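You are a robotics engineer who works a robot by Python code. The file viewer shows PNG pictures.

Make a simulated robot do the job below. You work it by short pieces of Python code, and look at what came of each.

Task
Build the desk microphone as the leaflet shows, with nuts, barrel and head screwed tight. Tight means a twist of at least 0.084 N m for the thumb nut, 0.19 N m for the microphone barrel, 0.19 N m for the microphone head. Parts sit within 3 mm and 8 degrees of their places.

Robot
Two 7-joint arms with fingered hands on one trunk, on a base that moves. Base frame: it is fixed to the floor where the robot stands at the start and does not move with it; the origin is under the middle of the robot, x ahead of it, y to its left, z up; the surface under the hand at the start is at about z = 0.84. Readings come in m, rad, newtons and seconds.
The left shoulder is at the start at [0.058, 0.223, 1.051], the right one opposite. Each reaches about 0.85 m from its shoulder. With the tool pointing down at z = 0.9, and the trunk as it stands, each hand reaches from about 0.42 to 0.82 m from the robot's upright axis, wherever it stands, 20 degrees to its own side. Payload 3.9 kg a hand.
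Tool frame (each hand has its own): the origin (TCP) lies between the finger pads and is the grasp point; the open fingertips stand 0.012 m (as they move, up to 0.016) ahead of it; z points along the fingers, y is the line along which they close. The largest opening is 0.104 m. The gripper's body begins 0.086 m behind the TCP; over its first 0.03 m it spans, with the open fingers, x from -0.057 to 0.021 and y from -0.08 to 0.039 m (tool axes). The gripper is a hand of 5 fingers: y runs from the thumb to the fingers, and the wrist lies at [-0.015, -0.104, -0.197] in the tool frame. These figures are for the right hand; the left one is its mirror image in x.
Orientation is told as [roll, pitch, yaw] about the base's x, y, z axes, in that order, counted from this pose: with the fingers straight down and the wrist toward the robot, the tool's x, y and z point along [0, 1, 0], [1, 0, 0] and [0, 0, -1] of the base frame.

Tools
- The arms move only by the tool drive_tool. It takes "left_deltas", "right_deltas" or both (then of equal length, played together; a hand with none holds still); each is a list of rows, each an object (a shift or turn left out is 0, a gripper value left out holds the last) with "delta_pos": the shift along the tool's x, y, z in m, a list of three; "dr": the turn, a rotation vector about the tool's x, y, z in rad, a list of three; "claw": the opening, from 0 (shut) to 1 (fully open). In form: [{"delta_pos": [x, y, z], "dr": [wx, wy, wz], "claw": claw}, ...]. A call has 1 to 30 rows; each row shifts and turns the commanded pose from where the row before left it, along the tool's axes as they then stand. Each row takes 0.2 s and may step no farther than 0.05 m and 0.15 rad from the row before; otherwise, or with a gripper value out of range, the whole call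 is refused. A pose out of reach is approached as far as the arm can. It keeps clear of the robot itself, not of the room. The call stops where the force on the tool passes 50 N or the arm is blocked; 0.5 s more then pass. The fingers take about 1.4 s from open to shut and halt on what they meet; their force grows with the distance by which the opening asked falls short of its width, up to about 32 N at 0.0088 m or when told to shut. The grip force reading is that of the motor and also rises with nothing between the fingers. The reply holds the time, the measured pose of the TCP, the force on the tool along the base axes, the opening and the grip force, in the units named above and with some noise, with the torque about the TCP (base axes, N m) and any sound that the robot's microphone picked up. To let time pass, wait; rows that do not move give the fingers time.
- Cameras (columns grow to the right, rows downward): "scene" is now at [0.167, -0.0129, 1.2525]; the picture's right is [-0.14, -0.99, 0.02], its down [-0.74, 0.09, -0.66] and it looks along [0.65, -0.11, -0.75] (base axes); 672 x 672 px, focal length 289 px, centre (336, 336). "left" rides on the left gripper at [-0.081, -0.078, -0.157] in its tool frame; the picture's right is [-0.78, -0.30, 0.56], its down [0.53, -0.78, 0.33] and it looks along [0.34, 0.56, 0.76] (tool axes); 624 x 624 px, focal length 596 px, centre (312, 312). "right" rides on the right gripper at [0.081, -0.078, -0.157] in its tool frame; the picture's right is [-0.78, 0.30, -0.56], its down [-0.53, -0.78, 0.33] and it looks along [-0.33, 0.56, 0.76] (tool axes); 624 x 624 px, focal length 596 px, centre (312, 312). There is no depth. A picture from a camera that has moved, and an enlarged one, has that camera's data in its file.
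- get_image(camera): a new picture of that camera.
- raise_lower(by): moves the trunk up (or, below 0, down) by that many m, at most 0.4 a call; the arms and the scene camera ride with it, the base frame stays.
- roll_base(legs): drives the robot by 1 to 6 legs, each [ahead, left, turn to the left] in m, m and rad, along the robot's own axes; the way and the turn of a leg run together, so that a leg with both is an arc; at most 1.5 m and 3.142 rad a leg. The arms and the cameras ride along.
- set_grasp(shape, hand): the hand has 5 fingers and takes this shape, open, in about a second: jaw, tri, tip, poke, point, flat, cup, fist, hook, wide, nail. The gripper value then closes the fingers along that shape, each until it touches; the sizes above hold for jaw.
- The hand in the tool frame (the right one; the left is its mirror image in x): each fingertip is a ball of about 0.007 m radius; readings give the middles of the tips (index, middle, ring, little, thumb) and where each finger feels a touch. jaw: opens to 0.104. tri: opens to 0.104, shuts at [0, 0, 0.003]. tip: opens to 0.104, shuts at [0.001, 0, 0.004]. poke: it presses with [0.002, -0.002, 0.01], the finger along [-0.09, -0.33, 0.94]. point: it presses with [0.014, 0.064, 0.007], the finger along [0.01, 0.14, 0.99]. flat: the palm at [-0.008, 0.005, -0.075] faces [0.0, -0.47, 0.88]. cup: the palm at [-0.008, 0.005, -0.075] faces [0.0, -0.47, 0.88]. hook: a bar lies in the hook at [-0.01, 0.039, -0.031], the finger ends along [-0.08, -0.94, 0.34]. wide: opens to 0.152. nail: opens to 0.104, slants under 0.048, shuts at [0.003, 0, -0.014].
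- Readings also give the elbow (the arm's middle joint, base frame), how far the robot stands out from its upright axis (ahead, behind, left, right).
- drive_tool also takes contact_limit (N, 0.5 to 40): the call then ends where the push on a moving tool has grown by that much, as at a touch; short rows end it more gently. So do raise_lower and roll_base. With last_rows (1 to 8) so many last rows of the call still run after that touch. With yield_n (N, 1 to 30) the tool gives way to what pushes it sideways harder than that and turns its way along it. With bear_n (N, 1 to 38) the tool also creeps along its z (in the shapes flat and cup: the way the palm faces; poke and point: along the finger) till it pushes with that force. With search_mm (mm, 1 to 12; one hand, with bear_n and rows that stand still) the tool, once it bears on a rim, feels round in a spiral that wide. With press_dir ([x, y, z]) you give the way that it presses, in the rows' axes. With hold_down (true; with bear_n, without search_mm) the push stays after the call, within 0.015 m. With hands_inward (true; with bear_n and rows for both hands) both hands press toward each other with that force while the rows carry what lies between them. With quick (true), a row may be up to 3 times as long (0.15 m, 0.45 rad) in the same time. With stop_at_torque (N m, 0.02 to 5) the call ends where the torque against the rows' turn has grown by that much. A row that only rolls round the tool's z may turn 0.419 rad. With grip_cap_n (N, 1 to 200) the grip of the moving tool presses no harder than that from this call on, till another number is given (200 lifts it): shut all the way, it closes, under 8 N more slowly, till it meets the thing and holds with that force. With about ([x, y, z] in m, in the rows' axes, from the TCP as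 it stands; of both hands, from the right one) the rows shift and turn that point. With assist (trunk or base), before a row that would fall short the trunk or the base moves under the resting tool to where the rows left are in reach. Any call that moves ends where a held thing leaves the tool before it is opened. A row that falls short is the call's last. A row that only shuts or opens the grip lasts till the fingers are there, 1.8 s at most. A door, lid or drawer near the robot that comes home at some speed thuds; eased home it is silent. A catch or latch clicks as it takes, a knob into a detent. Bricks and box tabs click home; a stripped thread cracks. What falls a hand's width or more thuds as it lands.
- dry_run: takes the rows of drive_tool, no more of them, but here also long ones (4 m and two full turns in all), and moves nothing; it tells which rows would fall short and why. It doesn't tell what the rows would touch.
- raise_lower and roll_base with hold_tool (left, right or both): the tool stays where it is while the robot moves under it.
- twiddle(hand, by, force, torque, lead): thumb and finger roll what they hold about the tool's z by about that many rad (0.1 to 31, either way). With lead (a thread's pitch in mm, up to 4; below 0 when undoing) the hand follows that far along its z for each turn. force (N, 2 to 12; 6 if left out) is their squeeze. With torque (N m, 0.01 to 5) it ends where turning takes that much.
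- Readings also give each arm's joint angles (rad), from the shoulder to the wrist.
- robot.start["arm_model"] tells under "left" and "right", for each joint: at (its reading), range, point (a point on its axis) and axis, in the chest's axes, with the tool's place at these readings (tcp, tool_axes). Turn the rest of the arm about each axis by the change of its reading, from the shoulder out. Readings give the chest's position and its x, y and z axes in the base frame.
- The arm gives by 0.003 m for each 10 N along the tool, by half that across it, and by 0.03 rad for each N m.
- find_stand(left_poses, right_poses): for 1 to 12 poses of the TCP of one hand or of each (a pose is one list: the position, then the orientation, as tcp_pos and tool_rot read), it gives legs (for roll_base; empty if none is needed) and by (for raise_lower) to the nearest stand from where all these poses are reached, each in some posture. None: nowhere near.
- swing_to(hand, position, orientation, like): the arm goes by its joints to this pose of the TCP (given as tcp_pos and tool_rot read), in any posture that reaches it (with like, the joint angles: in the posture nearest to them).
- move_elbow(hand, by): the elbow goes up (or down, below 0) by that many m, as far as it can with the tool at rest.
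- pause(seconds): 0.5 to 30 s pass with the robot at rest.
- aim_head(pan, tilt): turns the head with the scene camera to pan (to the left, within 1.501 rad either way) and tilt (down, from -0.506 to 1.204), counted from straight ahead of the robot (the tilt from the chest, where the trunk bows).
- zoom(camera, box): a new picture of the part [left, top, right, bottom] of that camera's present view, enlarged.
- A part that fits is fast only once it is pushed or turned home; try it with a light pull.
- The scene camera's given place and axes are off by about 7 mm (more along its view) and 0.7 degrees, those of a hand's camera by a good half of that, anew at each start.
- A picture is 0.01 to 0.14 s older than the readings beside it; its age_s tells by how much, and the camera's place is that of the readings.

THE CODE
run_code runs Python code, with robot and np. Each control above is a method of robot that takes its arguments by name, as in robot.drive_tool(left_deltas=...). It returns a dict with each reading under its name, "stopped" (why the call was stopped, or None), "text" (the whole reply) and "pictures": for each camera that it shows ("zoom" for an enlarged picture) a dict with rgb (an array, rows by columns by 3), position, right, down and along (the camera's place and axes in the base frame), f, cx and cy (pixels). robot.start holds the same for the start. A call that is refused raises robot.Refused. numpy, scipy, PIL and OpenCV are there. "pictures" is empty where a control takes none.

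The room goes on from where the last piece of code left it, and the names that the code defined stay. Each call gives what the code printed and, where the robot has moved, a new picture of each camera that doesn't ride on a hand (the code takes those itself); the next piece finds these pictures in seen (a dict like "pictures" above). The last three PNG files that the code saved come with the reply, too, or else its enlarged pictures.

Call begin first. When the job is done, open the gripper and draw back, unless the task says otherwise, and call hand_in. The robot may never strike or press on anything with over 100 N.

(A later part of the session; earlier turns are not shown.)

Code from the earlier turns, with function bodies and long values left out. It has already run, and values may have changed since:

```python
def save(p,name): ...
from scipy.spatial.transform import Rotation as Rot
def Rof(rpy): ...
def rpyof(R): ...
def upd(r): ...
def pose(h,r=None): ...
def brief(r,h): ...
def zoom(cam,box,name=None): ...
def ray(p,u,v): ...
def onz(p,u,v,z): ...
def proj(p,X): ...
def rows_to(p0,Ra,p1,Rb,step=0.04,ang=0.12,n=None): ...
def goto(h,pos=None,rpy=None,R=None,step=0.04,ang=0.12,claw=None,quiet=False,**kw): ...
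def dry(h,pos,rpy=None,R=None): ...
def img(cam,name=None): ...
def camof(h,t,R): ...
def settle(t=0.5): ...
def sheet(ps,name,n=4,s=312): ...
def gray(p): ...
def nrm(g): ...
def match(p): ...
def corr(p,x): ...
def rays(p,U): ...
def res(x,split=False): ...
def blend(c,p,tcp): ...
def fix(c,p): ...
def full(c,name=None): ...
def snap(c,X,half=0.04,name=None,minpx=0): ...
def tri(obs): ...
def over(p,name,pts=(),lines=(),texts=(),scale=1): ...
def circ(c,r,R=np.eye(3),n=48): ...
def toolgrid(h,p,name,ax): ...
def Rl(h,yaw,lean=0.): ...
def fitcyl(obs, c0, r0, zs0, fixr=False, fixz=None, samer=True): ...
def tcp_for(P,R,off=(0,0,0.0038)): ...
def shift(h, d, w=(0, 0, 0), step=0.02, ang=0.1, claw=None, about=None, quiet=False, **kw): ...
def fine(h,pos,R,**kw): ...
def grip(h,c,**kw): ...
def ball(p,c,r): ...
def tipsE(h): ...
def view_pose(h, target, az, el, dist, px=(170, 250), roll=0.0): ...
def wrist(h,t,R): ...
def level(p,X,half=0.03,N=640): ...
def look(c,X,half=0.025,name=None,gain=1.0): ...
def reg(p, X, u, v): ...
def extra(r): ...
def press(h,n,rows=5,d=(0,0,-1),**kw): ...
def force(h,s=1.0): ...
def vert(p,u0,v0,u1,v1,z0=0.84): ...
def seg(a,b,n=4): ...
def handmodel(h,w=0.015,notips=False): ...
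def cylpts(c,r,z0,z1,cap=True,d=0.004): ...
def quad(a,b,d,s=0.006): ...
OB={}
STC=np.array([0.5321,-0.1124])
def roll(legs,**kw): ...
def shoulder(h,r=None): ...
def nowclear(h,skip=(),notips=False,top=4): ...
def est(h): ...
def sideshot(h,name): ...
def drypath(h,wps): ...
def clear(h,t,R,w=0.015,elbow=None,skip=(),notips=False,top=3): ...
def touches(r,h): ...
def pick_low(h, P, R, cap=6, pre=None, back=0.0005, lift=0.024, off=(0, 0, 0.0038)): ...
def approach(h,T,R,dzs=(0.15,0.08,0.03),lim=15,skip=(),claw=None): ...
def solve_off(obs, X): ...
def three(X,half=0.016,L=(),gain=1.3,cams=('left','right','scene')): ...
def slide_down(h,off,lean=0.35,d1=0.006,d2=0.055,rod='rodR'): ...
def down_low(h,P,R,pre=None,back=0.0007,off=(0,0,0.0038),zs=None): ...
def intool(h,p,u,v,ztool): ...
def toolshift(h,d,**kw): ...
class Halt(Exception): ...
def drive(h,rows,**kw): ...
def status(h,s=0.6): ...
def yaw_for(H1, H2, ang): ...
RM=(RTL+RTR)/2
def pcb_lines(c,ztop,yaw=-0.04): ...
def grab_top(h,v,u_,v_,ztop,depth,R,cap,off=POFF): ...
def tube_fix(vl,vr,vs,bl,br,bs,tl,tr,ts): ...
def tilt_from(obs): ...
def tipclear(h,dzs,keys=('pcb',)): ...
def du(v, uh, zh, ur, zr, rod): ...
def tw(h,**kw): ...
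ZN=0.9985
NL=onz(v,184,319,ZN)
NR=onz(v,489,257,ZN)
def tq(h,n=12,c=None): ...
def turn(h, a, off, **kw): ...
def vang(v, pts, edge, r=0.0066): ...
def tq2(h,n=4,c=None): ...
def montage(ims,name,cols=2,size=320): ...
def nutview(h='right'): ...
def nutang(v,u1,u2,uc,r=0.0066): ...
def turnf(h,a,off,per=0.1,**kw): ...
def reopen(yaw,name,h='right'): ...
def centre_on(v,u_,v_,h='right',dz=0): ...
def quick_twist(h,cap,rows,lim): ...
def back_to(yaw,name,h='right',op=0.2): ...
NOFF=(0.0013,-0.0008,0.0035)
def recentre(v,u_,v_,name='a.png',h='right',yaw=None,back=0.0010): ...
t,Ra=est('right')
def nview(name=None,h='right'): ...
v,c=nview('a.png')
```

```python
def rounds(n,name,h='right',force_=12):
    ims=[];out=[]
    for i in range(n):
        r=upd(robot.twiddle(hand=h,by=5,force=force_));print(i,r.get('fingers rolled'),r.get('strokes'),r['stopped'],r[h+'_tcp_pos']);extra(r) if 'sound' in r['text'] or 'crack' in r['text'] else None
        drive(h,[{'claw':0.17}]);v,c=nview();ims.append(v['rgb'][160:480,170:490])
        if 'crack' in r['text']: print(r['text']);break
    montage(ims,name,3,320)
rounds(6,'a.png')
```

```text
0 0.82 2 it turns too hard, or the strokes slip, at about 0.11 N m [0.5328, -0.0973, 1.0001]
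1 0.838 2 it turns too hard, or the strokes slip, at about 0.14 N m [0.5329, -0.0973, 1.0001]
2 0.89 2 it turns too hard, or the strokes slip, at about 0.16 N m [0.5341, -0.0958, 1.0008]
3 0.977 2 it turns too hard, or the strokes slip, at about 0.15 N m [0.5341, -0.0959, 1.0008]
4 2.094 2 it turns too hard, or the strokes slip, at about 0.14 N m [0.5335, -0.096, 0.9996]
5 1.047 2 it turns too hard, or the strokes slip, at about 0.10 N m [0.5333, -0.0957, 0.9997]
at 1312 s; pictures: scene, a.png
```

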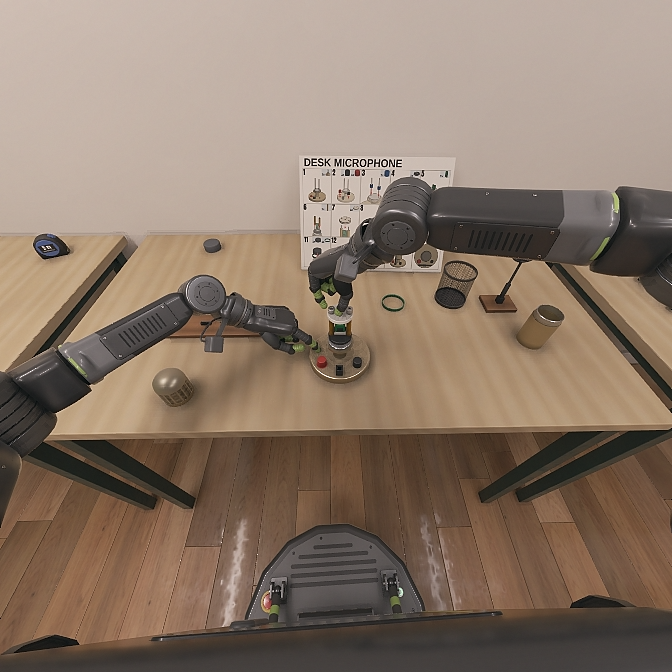

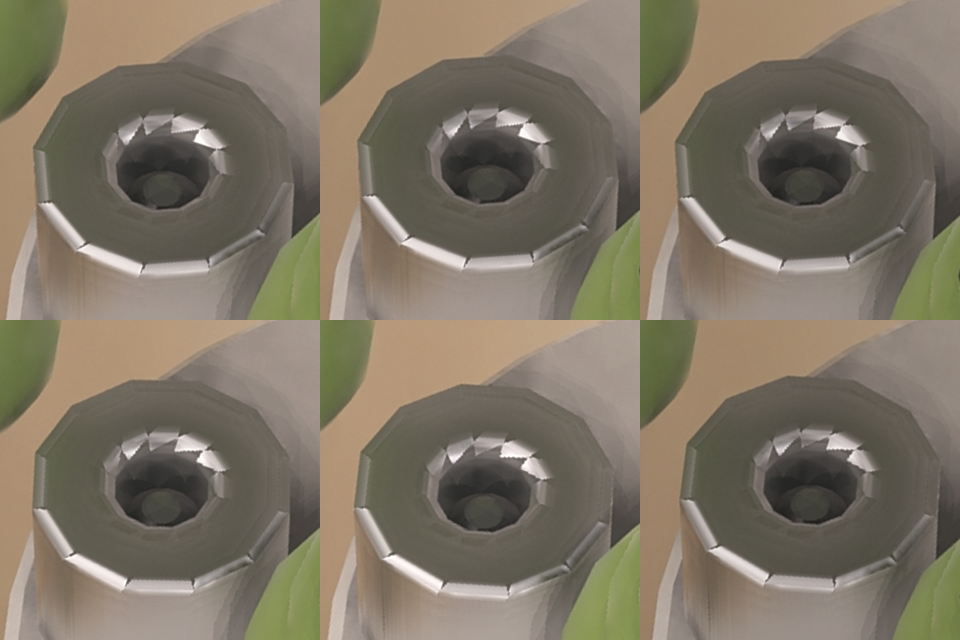

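```python
drive('right',[{'claw':0.2}])
shift('right',[0,0,0.022],step=0.008,quiet=True)
shift('right',[-0.001,-0.034,0],step=0.012,quiet=True);settle()
v=look('right',RM+[0,0,0.002],0.035,gain=1.2);over(v,'a.png',pts=[NL,NR])
vs=look('scene',RM+[0,0,-0.06],0.1,gain=1.2);over(vs,'b.png',pts=[NL,NR])
```

```text
at 1315 s; pictures: scene, a.png, b.png
```

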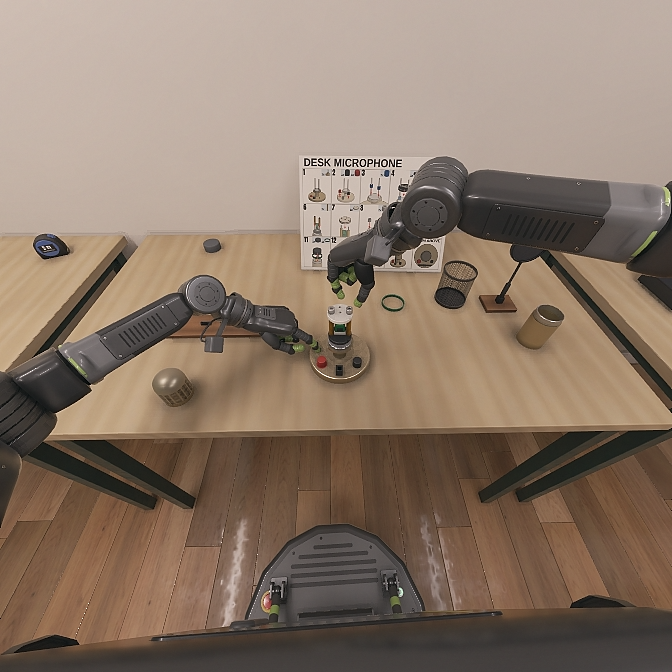

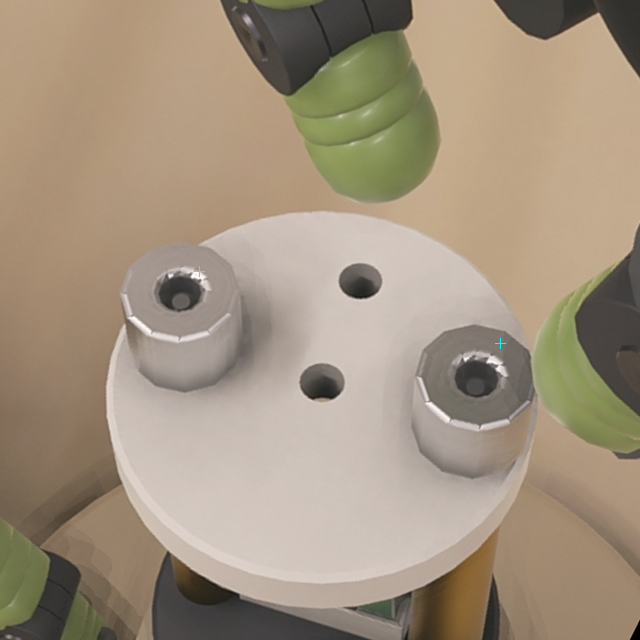

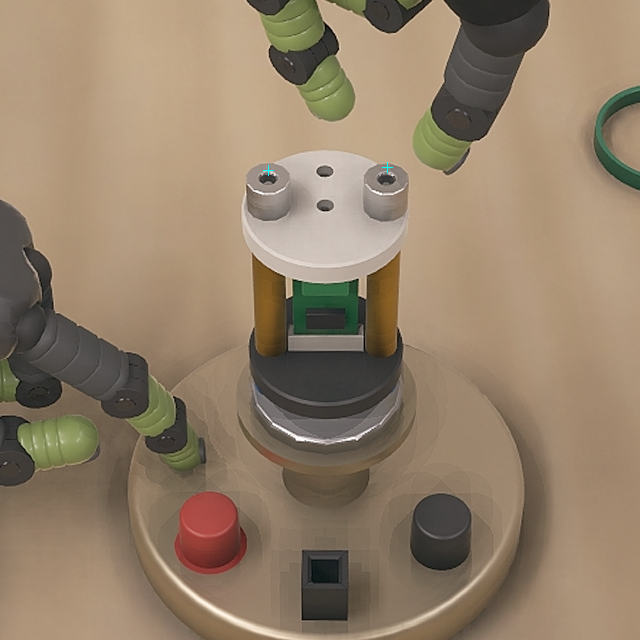

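```python
NR=onz(v,476,374,ZN);NL=onz(v,183,289,ZN);print(NL,NR)
t,Ra=est('right');c=t+Ra@np.array(NOFF);d=NR-c
shift('right',[d[0],d[1],1.004-t[2]],step=0.005,contact_limit=3)
v,c=nview('a.png')
```

```text
[ 0.5322 -0.0966  0.9985] [ 0.5293 -0.1302  0.9985]
right t 1316.2 stop None pos [0.5316, -0.1308, 1.0031] rot [0.003, 0.004, 0.907] F [0.6, -0.5, 0.1] T [-0.02, 0.0, -0.03] w 0.0207 gf 0.0
at 1317 s; pictures: scene, a.png
```

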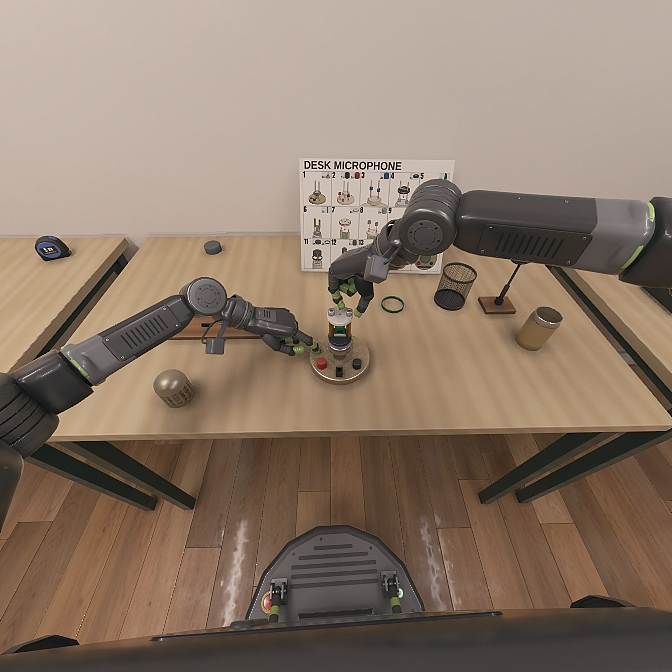

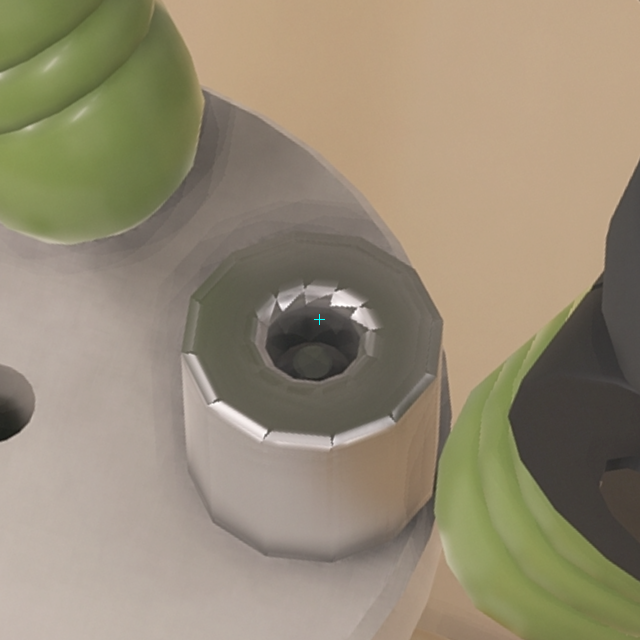

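```python
v,c=recentre(v,313-10,333+2,'b.png',back=0.0007)
drive('right',[{'claw':0.17}],grip_cap_n=200)
rounds(6,'a.png')
```

```text
nut [ 0.5286 -0.1301  0.9985] by [-1.   0.8 -0.8]
False
F [0.7, -0.91, 2.6] pos [0.5312, -0.1294, 0.9996]
0 1.466 2 it turns too hard, or the strokes slip, at about 0.10 N m [0.5319, -0.13, 0.9996]
1 0.925 2 it turns too hard, or the strokes slip, at about 0.14 N m [0.5309, -0.1291, 0.9994]
2 1.78 2 it turns too hard, or the strokes slip, at about 0.13 N m [0.5309, -0.1296, 0.9989]
3 3.927 5 it turns too hard, or the strokes slip, at about 0.09 N m [0.5309, -0.1286, 0.999]
4 0.0 0 thumb and finger are shut, and hold nothing between them [0.5269, -0.1306, 0.9972]
5 0.0 0 the grip shut on nothing [0.5294, -0.1317, 1.0007]
at 1371 s; pictures: scene, b.png, a.png
```

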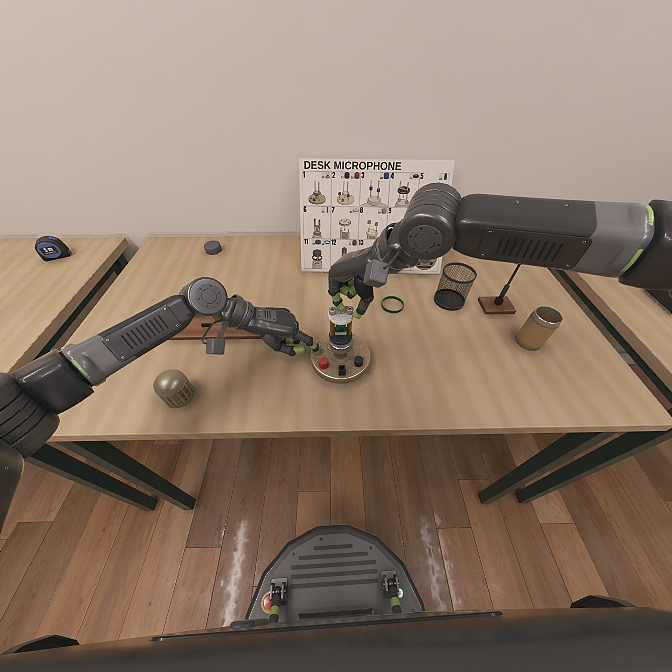

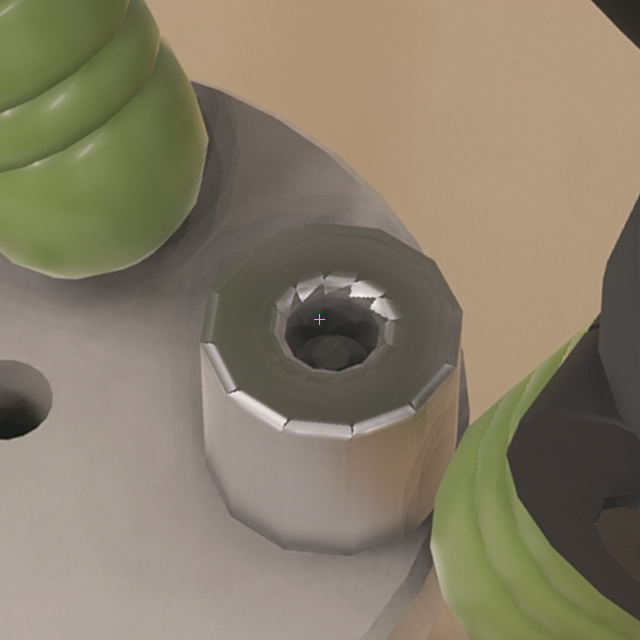

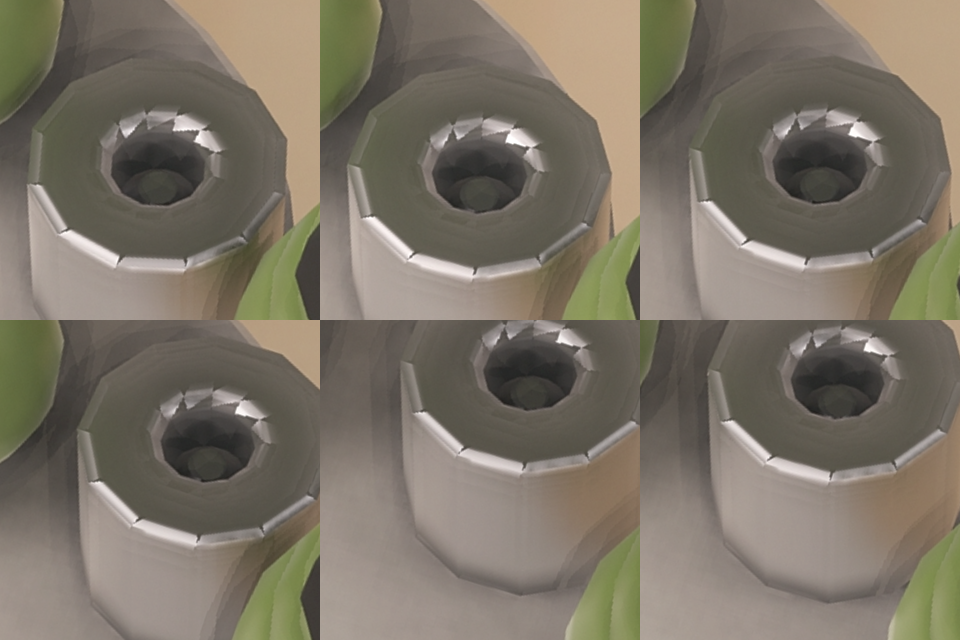

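```python
drive('right',[{'claw':0.22}]);status('right')
shift('right',[0,0,0.02],step=0.006,quiet=True);settle()
v=look('right',RM+[0,0,0.002],0.035,gain=1.2);over(v,'a.png',pts=[NL,NR])
vs=look('scene',RM+[0,0,-0.06],0.1,gain=1.2);over(vs,'b.png',pts=[NL,NR]);status('left')
```

```text
[]
  tips [0.0023, 0.0168, 0.0045] [-0.0076, -0.0032, -0.0465] [0.0, -0.0198, 0.003] w 0.0244 gf 0.0 F [-0.33, -0.33, 0.01] z 1.0004
['left_touch: [[-0.0151, 0.0643, 0.0038], -, -, -, -]']
  tips [-0.0144, 0.0629, 0.0005] [0.0102, -0.0079, -0.0574] [-0.0171, 0.0306, -0.0269] w 0.0958 gf 0.2 F [0.17, -0.39, 15.32] z 0.8536
at 1374 s; pictures: scene, a.png, b.png
```

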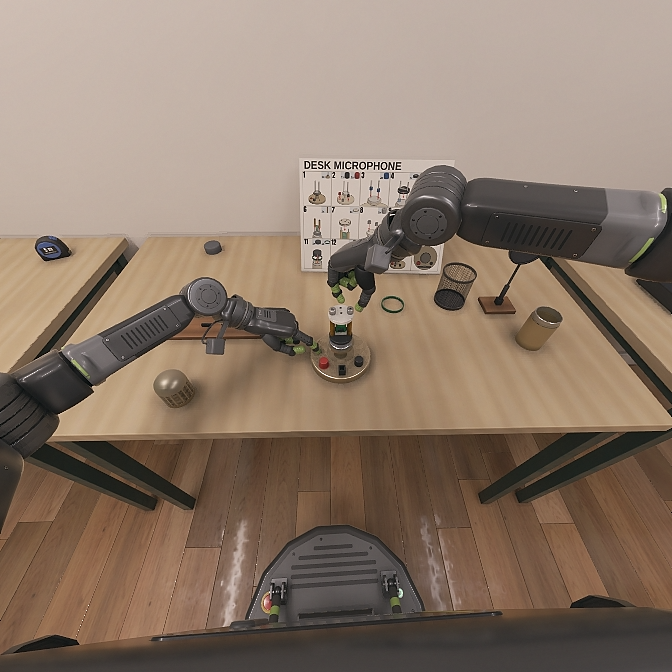

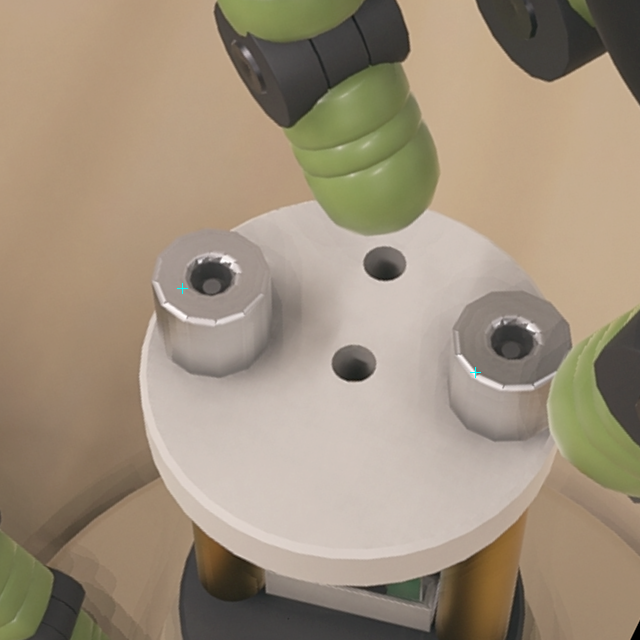

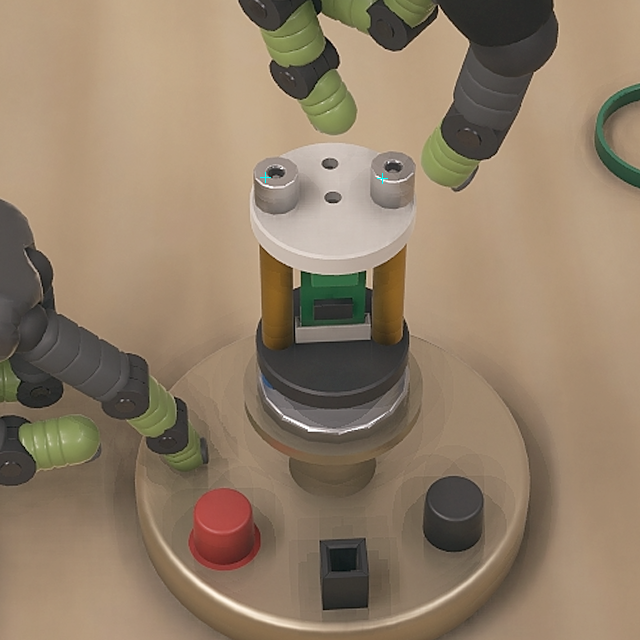

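```python
NR=onz(v,513,338,ZN);NL=onz(v,212,274,ZN);print(NL,NR)
t,Ra=est('right');c=t+Ra@np.array(NOFF);d=NR-c
shift('right',[d[0],d[1],1.004-t[2]],step=0.005,contact_limit=3)
r=shift('right',[0,0,-0.006],step=0.0008,contact_limit=2.5);shift('right',[0,0,0.001],quiet=True);force('right',0.5)
v,c=nview('a.png')
```

```text
[ 0.535  -0.0992  0.9985] [ 0.5347 -0.1332  0.9985]
right t 1375.3 stop None pos [0.5355, -0.1329, 1.0057] rot [-0.002, 0.001, 0.907] F [-0.2, -0.6, 0.1] T [0.0, -0.01, 0.04] w 0.0247 gf 0.0
right t 1377.3 stop None pos [0.5371, -0.1331, 1.0004] rot [-0.004, 0.001, 0.907] F [0.8, -0.2, 0.3] T [0.0, -0.03, -0.03] w 0.0255 gf 0.1
F [0.13, -0.29, 0.13] pos [0.5353, -0.1338, 0.9996]
at 1379 s; pictures: scene, a.png
```

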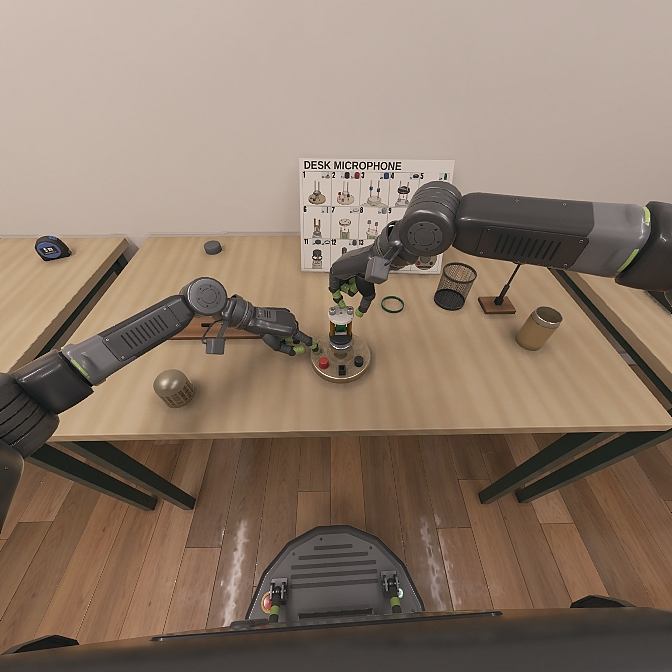

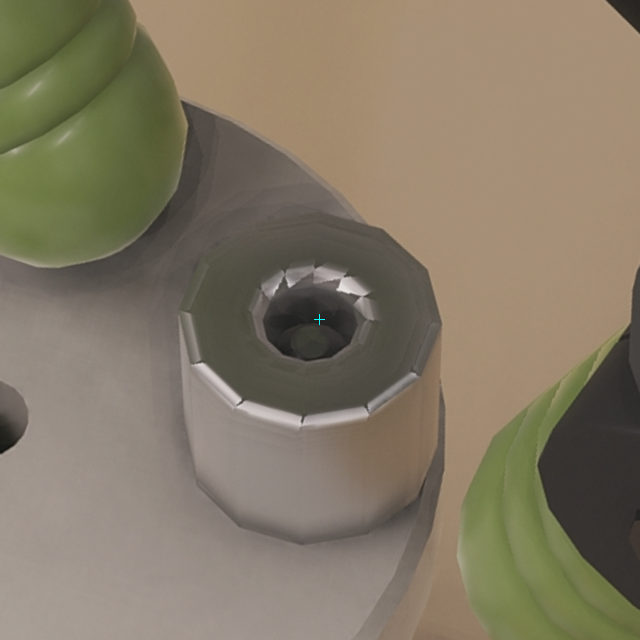

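```python
import cv2
def hole(v):
    g=cv2.GaussianBlur(v['rgb'].astype(np.float32).mean(2),(0,0),6)
    k=np.zeros((121,121),np.float32);cv2.ellipse(k,(60,60),(46,34),0,0,360,1,-1);k/=k.sum()
    s=cv2.filter2D(g,-1,k);s=s[230:420,230:420];j,i=np.unravel_index(s.argmin(),s.shape)
    return i+230,j+230-11
def autocentre(h='right',goal=(330,322),tol=9):
    for k in range(3):
        v,c=nview();u_,v_=hole(v)
        if np.hypot(u_-goal[0],v_-goal[1])<tol: break
        d=onz(v,u_,v_,ZN)-onz(v,*goal,ZN);shift(h,d*0.8,quiet=True)
    print('   nut at',u_,v_);return v
def rounds2(n,name,h='right',by=1.5):
    v=autocentre(h);ims=[v['rgb'][160:480,170:490]]
    for i in range(n):
        r=upd(robot.twiddle(hand=h,by=by,force=12));print(i,r.get('fingers rolled'),r.get('strokes'),r['stopped'],r[h+'_tcp_pos'])
        if 'crack' in r['text']: print(r['text']);break
        drive(h,[{'claw':0.17}]);v=autocentre(h);ims.append(v['rgb'][160:480,170:490])
        if r['stopped'] and 'too hard' not in r['stopped']: break
    montage(ims,name,3,320)
print(hole(v))
drive('right',[{'claw':0.17}])
rounds2(2,'a.png',by=2.2)
```

```text
(np.int64(309), np.int64(316))
   nut at 335 321
0 1.012 2 it turns too hard, or the strokes slip, at about 0.11 N m [0.5368, -0.133, 0.9989]
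   nut at 332 327
1 2.042 2 it turns too hard, or the strokes slip, at about 0.12 N m [0.537, -0.1333, 0.9991]
   nut at 341 319
at 1401 s; pictures: scene, a.png
```

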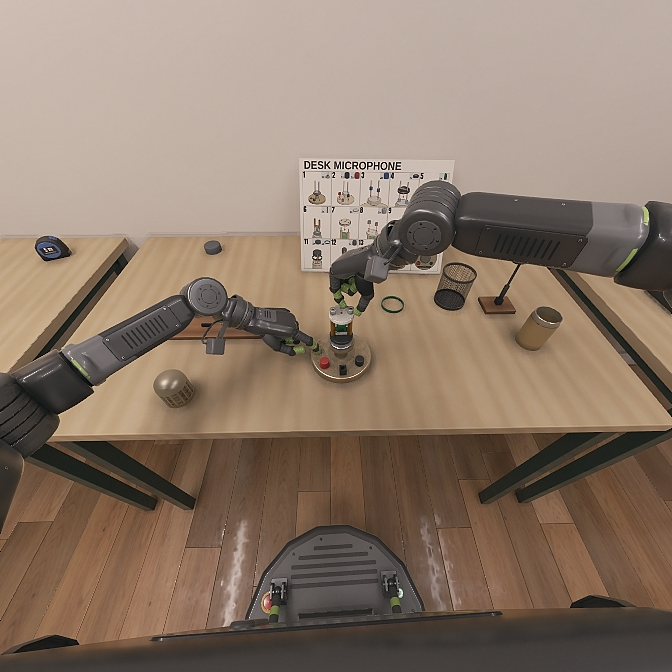

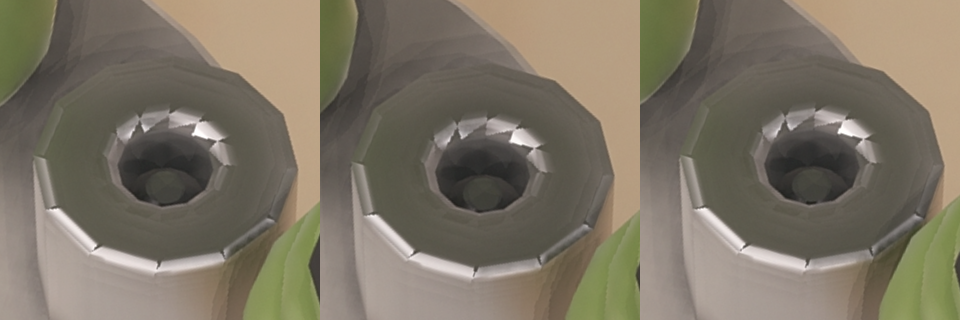

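```python
turnf('right',0.17,NOFF,per=0.06);rounds2(2,'a.png',by=2.2)
turnf('right',0.17,NOFF,per=0.06);rounds2(2,'b.png',by=2.2)
```

```text
right t 1402.2 stop None pos [0.5378, -0.1348, 1.0008] rot [-0.003, -0.002, 0.734] F [-0.3, -0.1, 0.1] T [0.01, 0.0, -0.01] w 0.019 gf 0.1
   nut at 331 330
0 0.908 2 it turns too hard, or the strokes slip, at about 0.13 N m [0.538, -0.135, 1.0005]
   nut at 336 322
1 1.641 2 it turns too hard, or the strokes slip, at about 0.11 N m [0.5383, -0.1341, 0.9992]
   nut at 338 325
right t 1423.4 stop None pos [0.5366, -0.134, 1.001] rot [-0.001, -0.003, 0.567] F [0.5, -0.4, 1.5] T [-0.01, -0.01, 0.02] w 0.015 gf 0.0
   nut at 326 320
0 0.716 2 it turns too hard, or the strokes slip, at about 0.12 N m [0.5396, -0.1361, 1.0022]
   nut at 352 336
1 0.75 2 it turns too hard, or the strokes slip, at about 0.10 N m [0.5326, -0.1371, 1.002]
   nut at 326 326
at 1450 s; pictures: scene, a.png, b.png
```

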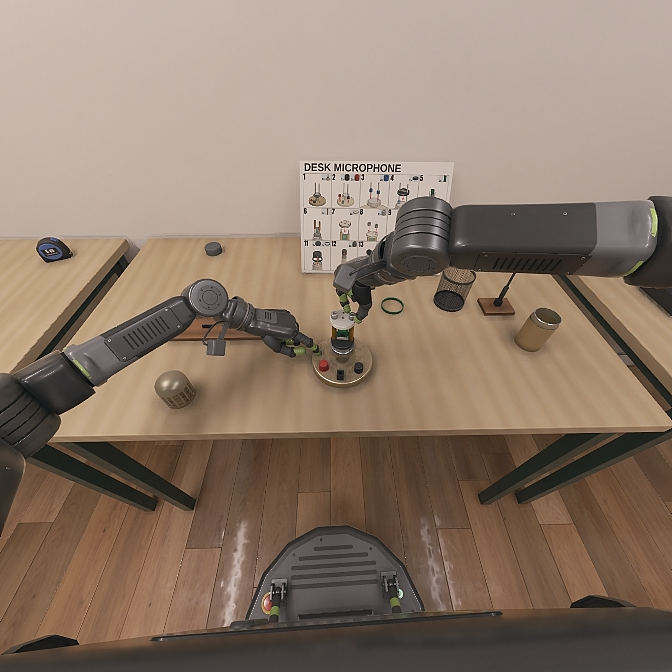

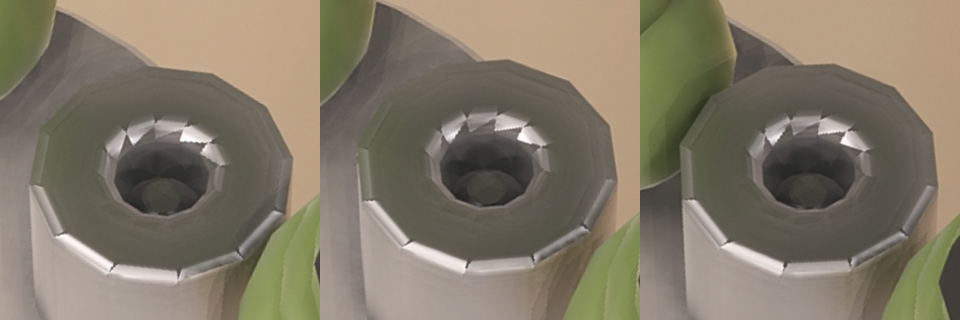

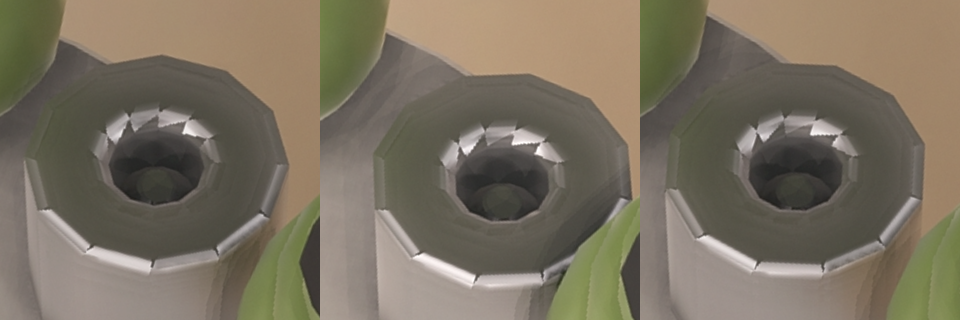

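```python
drive('right',[{'claw':0.2}])
r=press('left',25,rows=10,hold_down=True);status('left')
vs=look('scene',RM+[0,0,-0.09],0.11,'a.png',gain=1.2);full('left','b.png')
```

```text
left t 1452.9 stop None pos [0.5477, -0.0033, 0.8507] rot [-0.002, -0.203, -1.448] F [-2.2, 1.7, 24.8] T [-1.68, 0.18, -0.14] w 0.0 gf 0.2
  mean [-2.15, 2.44, 22.54]
['left_touch: [[-0.015, 0.0645, 0.0043], -, -, -, -]']
  tips [-0.0142, 0.0645, 0.0005] [0.0102, -0.0079, -0.0574] [-0.0171, 0.0306, -0.0269] w 0.0 gf 0.1 F [-2.17, 1.02, 25.61] z 0.8509
at 1453 s; pictures: scene, a.png, b.png
```

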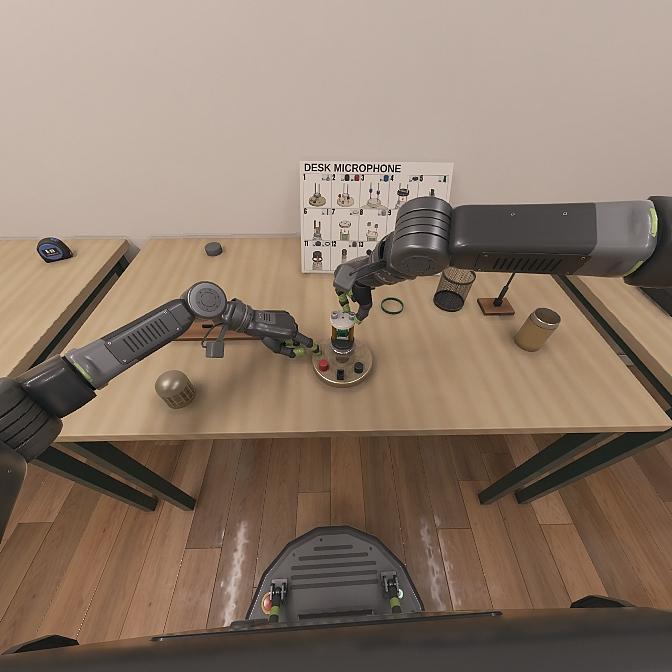

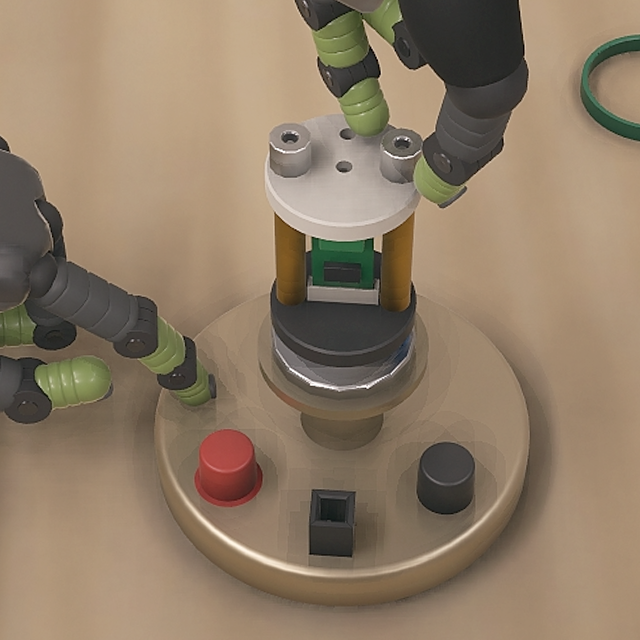

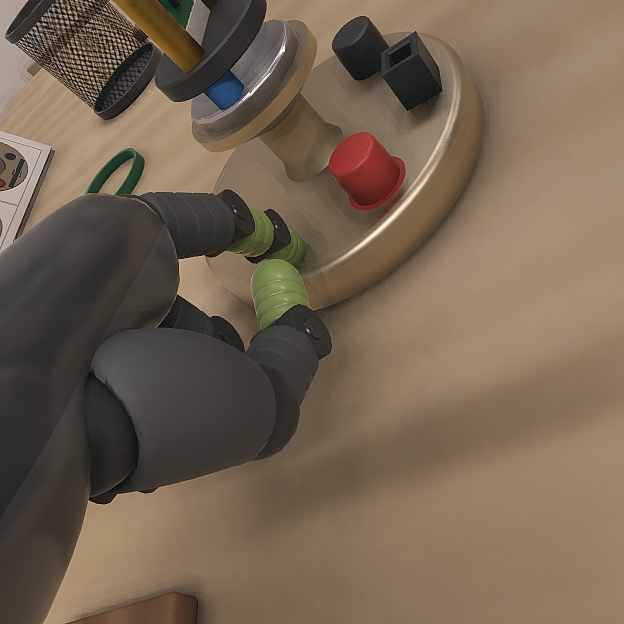

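```python
drive('right',[{'claw':0.17}])
r=shift('right',[0,0,-0.004],step=0.0008,contact_limit=2.5,quiet=True);print(r['stopped']);shift('right',[0,0,0.0012],quiet=True);force('right',0.5)
rounds2(2,'a.png',by=1.6)
turnf('right',-0.17,NOFF,per=0.06);rounds2(2,'b.png',by=1.6)
turnf('right',-0.17,NOFF,per=0.06);rounds2(2,'c.png',by=1.6)
```

```text
stopped in row 3 (right hand): the force on the tool changed by as much as was asked; the commanded pose now lies on the row's line, as far along as the tool got
F [0.68, 0.32, 0.14] pos [0.5262, -0.1359, 1.0008]
   nut at 331 318
0 0.471 2 it turns too hard, or the strokes slip, at about 0.11 N m [0.5246, -0.1352, 1.0046]
   nut at 339 326
1 1.798 4 None [0.5254, -0.1359, 1.0017]
   nut at 326 334
right t 1484.7 stop None pos [0.522, -0.1354, 1.0022] rot [-0.008, -0.005, 0.736] F [-0.4, 0.0, -0.5] T [0.01, 0.01, -0.02] w 0.0191 gf 0.0
   nut at 334 315
0 1.606 2 None [0.5215, -0.1357, 1.0018]
   nut at 333 323
1 0.681 2 it turns too hard, or the strokes slip, at about 0.12 N m [0.5253, -0.1378, 1.0008]
   nut at 329 322
right t 1506.6 stop None pos [0.5259, -0.1368, 1.0006] rot [-0.008, -0.004, 0.907] F [0.1, 0.7, 0.0] T [0.03, 0.0, 0.0] w 0.0147 gf 0.0
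   nut at 334 330
0 1.117 2 it turns too hard, or the strokes slip, at about 0.16 N m [0.5259, -0.1374, 1.0006]
   nut at 332 330
1 1.012 2 it turns too hard, or the strokes slip, at about 0.16 N m [0.5259, -0.1373, 1.0006]
   nut at 322 318
at 1526 s; pictures: scene, a.png, b.png, c.png
```

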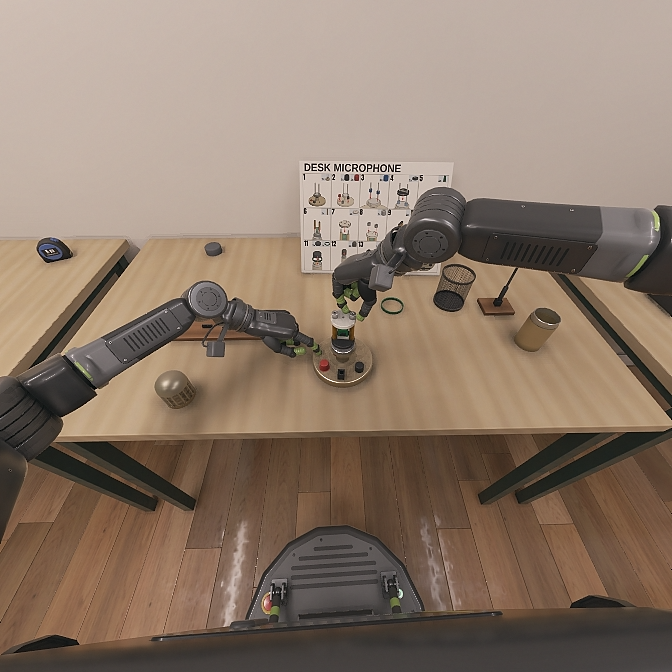

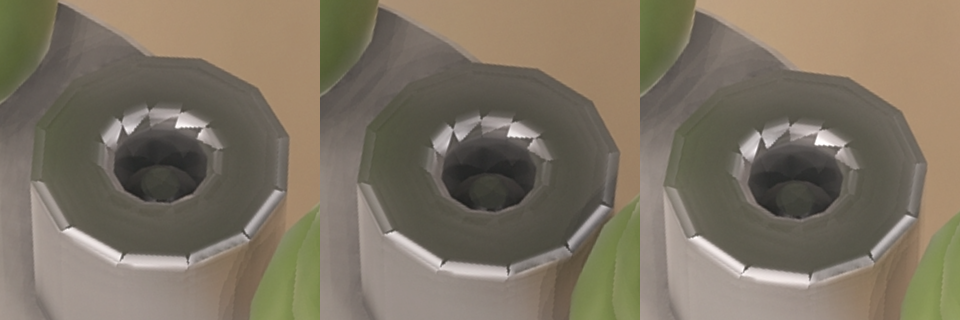

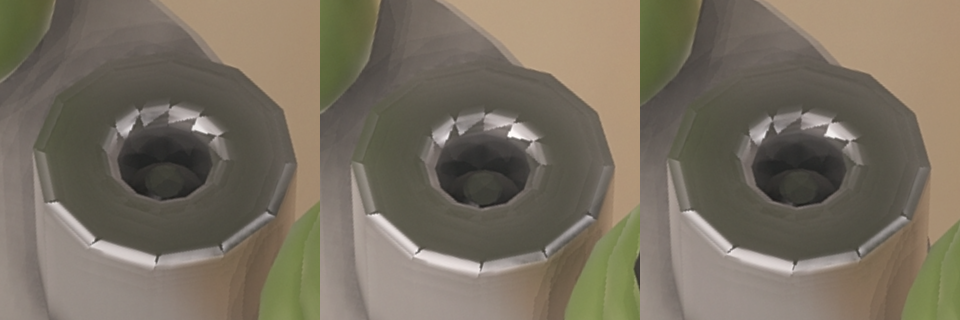

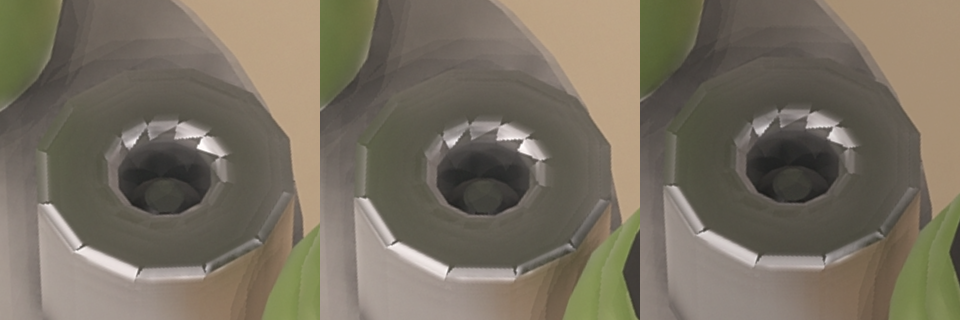

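```python
drive('right',[{'claw':0.22}]);shift('right',[0,0,0.045],step=0.012,quiet=True)
shift('left',[0,0.002,0.02],step=0.004,quiet=True);shift('left',[0,0.03,0.06],step=0.02,quiet=True)
VL=view_pose('left',RM+[0,0,-0.02],-1.3,0.22,0.36)
goto('left',VL[0]+[0,0,0.04],R=VL[1],quiet=True);approach('left',VL[0],VL[1],dzs=(0.0,))
settle()
X=np.array([0.527,-0.119,0.955])
vl=look('left',X,0.06,'a.png',gain=1.3);vr=look('right',X+[0,0,0.035],0.035,'b.png',gain=1.2);vs=look('scene',X+[0,0,0.035],0.035,'c.png',gain=1.2)
```

```text
left clear [(91, 'head'), (109, 'rack'), (125, 'plate')] upper arm (192, 'head') elbow [0.2373 0.388  1.0257]
left t 1535.3 stop None pos [0.5478, 0.0793, 0.9939] rot [-0.032, -0.774, -1.366] F [0.4, 0.2, 0.0] T [-0.01, -0.01, -0.01] w 0.0959 gf 0.0
at 1536 s; pictures: scene, a.png, b.png, c.png
```

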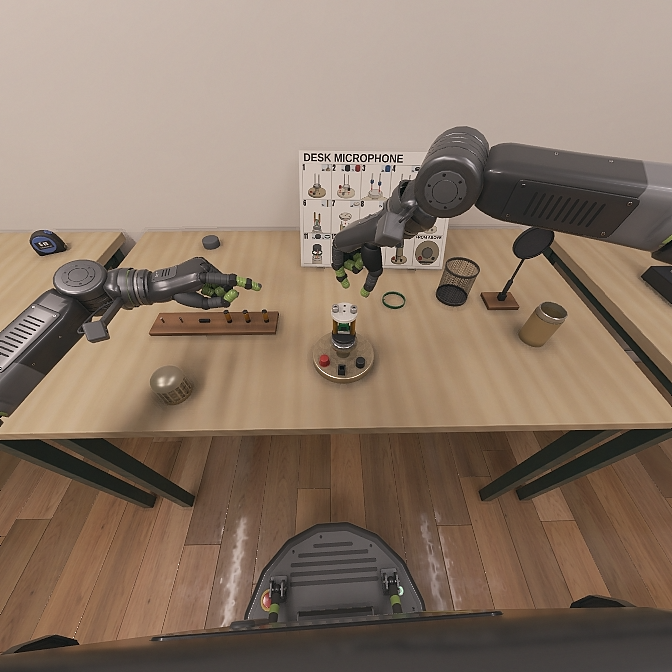

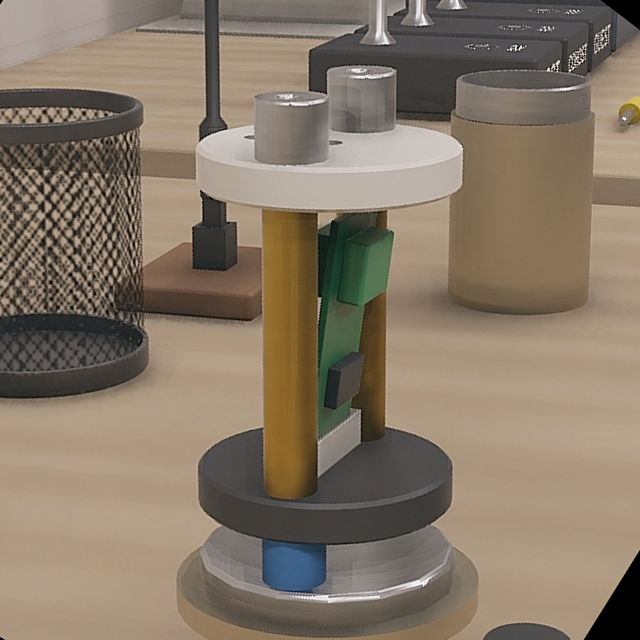

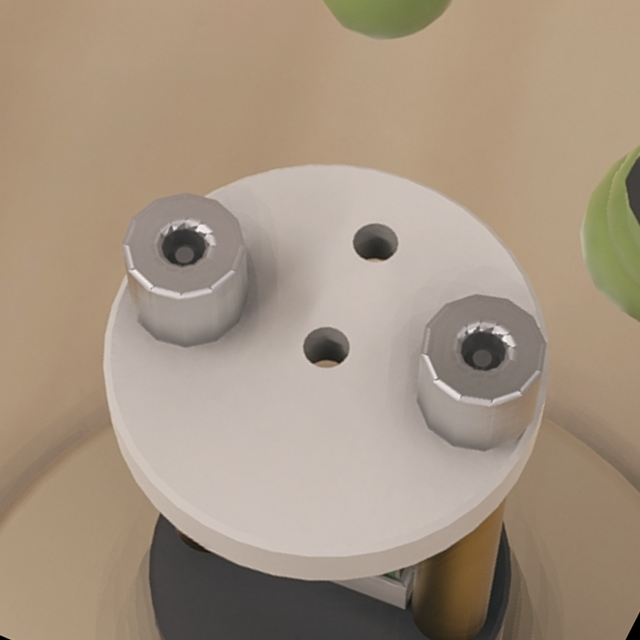

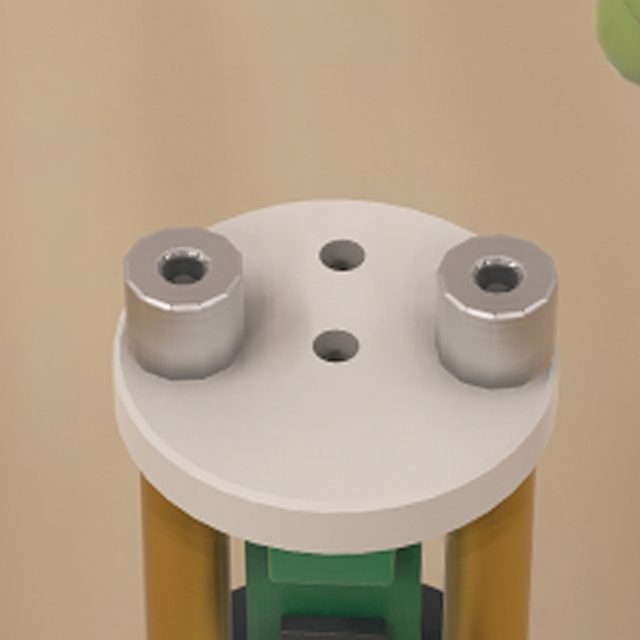

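```python
ZP=0.9875
for v,pts in [(vr,[(185,244),(484,346),(326.5,347),(375,243)]),(vs,[(184,267),(497,275),(336,346),(342,255)])]:
    a=onz(v,*pts[0],ZN);b=onz(v,*pts[1],ZN);cc=onz(v,*pts[2],ZP);bb=onz(v,*pts[3],ZP)
    print(a,b,cc,bb,np.arctan2(*(b-a)[1::-1])+np.pi/2,np.arctan2(*(bb-cc)[1::-1]),np.linalg.norm(bb-cc))
print(tri([(vr,326.5,347),(vs,336,346)]),tri([(vl,291,96),(vr,185,244),(vs,184,267)]))
```

```text
[ 0.5279 -0.1039  0.9985] [ 0.5235 -0.1375  0.9985] [ 0.5252 -0.1202  0.9875] [ 0.5395 -0.1223  0.9875] -0.1296567695997073 -0.14497565930823786 0.014443669534817715
[ 0.5278 -0.1043  0.9985] [ 0.5234 -0.1378  0.9985] [ 0.5253 -0.1206  0.9875] [ 0.5397 -0.1227  0.9875] -0.13244366251855233 -0.14361397009071702 0.014561420177460174
(array([ 0.5248, -0.1204,  0.9881]), array([0.16, 0.16])) (array([ 0.5278, -0.1041,  0.9991]), array([0.6 , 0.23, 0.45]))
at 1536 s; pictures: none, as the robot has not moved
```

```python
OLD=np.array([STC[0],STC[1],0.]);OLDYAW=-0.04
def move_stand(c,yaw):
    global OLD,OLDYAW,STC,RM,SY
    Q=Rot.from_rotvec([0,0,yaw-OLDYAW]).as_matrix();n=np.array([c[0],c[1],0.])
    for k in ['stand','rodL','rodR','disc','pcb','plate','tubeL','tubeR','caps','mic']:
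        if k in OB: OB[k]=(OB[k]-OLD)@Q.T+n
    OLD=n;OLDYAW=yaw;STC=np.array([c[0],c[1]]);RM=np.array([c[0],c[1],0.9965]);SY=yaw
move_stand((0.5254,-0.1206),-0.135)
EX=np.array([np.cos(SY),np.sin(SY),0]);EY=np.array([-np.sin(SY),np.cos(SY),0])
HCEN=np.array([0.5252,-0.1204,ZP]);HBACK=np.array([0.5396,-0.1225,ZP]);HFRONT=2*HCEN-HBACK
VR=view_pose('right',HCEN+[0,0,0.01],1.3,0.2,0.37);print(VR[0],clear('right',*VR))
shift('right',[0,-0.03,0.03],quiet=True)
goto('right',VR[0]+[0,0,0.07],R=VR[1],claw=0.2,quiet=True);nowclear('right')
approach('right',VR[0],VR[1],dzs=(0.03,0.0))
r=upd(robot.set_grasp(shape='tip',hand='left'))
CP=[np.array([0.640,0.059,0.885]),np.array([0.642,0.104,0.885]),np.array([0.644,0.148,0.885])]
R=Rl('left',-1.5);T=tcp_for(CP[0],R)
goto('left',T+[-0.02,0.02,0.14],R=R,claw=0.22,quiet=True);nowclear('left')
approach('left',T,R,dzs=(0.08,0.025))
settle()
v=look('left',CP[0]-[0,0,0.012],0.03,gain=1.2);over(v,'a.png',pts=[CP[0]])
vs=look('scene',CP[0]-[0,0,0.012],0.03,gain=1.2);over(vs,'b.png',pts=[CP[0]])
vr=look('right',CP[0]-[0,0,0.012],0.03,gain=1.2);over(vr,'c.png',pts=[CP[0]])
```

```text
[ 0.5373 -0.32    1.0147] [(98, 'barrel'), (110, 'pop'), (156, 'plate')]
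right clear [(129, 'pop'), (163, 'barrel'), (184, 'plate'), (185, 'rodR')] upper arm (287, 'barrel') elbow [ 0.2191 -0.585   1.1081]
right clear [(116, 'pop'), (130, 'barrel'), (165, 'plate')] upper arm (278, 'barrel') elbow [ 0.2166 -0.5804  1.0843]
right clear [(97, 'barrel'), (111, 'pop'), (155, 'plate')] upper arm (273, 'barrel') elbow [ 0.21   -0.5731  1.0564]
right t 1541.7 stop None pos [0.5366, -0.3202, 1.0123] rot [0.025, -0.786, 1.366] F [-0.7, -0.1, -0.3] T [-0.02, -0.02, -0.03] w 0.0191 gf 0.1
left clear [(132, 'rack'), (172, 'plate'), (176, 'rodL'), (179, 'tubeL')] upper arm (174, 'head') elbow [0.3548 0.2982 1.1489]
left clear [(72, 'rack'), (147, 'head'), (151, 'plate')] upper arm (140, 'head') elbow [0.3663 0.2728 1.1219]
left clear [(19, 'rack'), (124, 'head'), (135, 'stand')] upper arm (117, 'head') elbow [0.3618 0.2693 1.0959]
left t 1547.8 stop None pos [0.6419, 0.0597, 0.9149] rot [0.0, 0.001, -1.501] F [0.7, 0.2, 0.0] T [0.02, 0.0, 0.05] w 0.0193 gf 0.0
at 1548 s; pictures: scene, a.png, b.png, c.png
```

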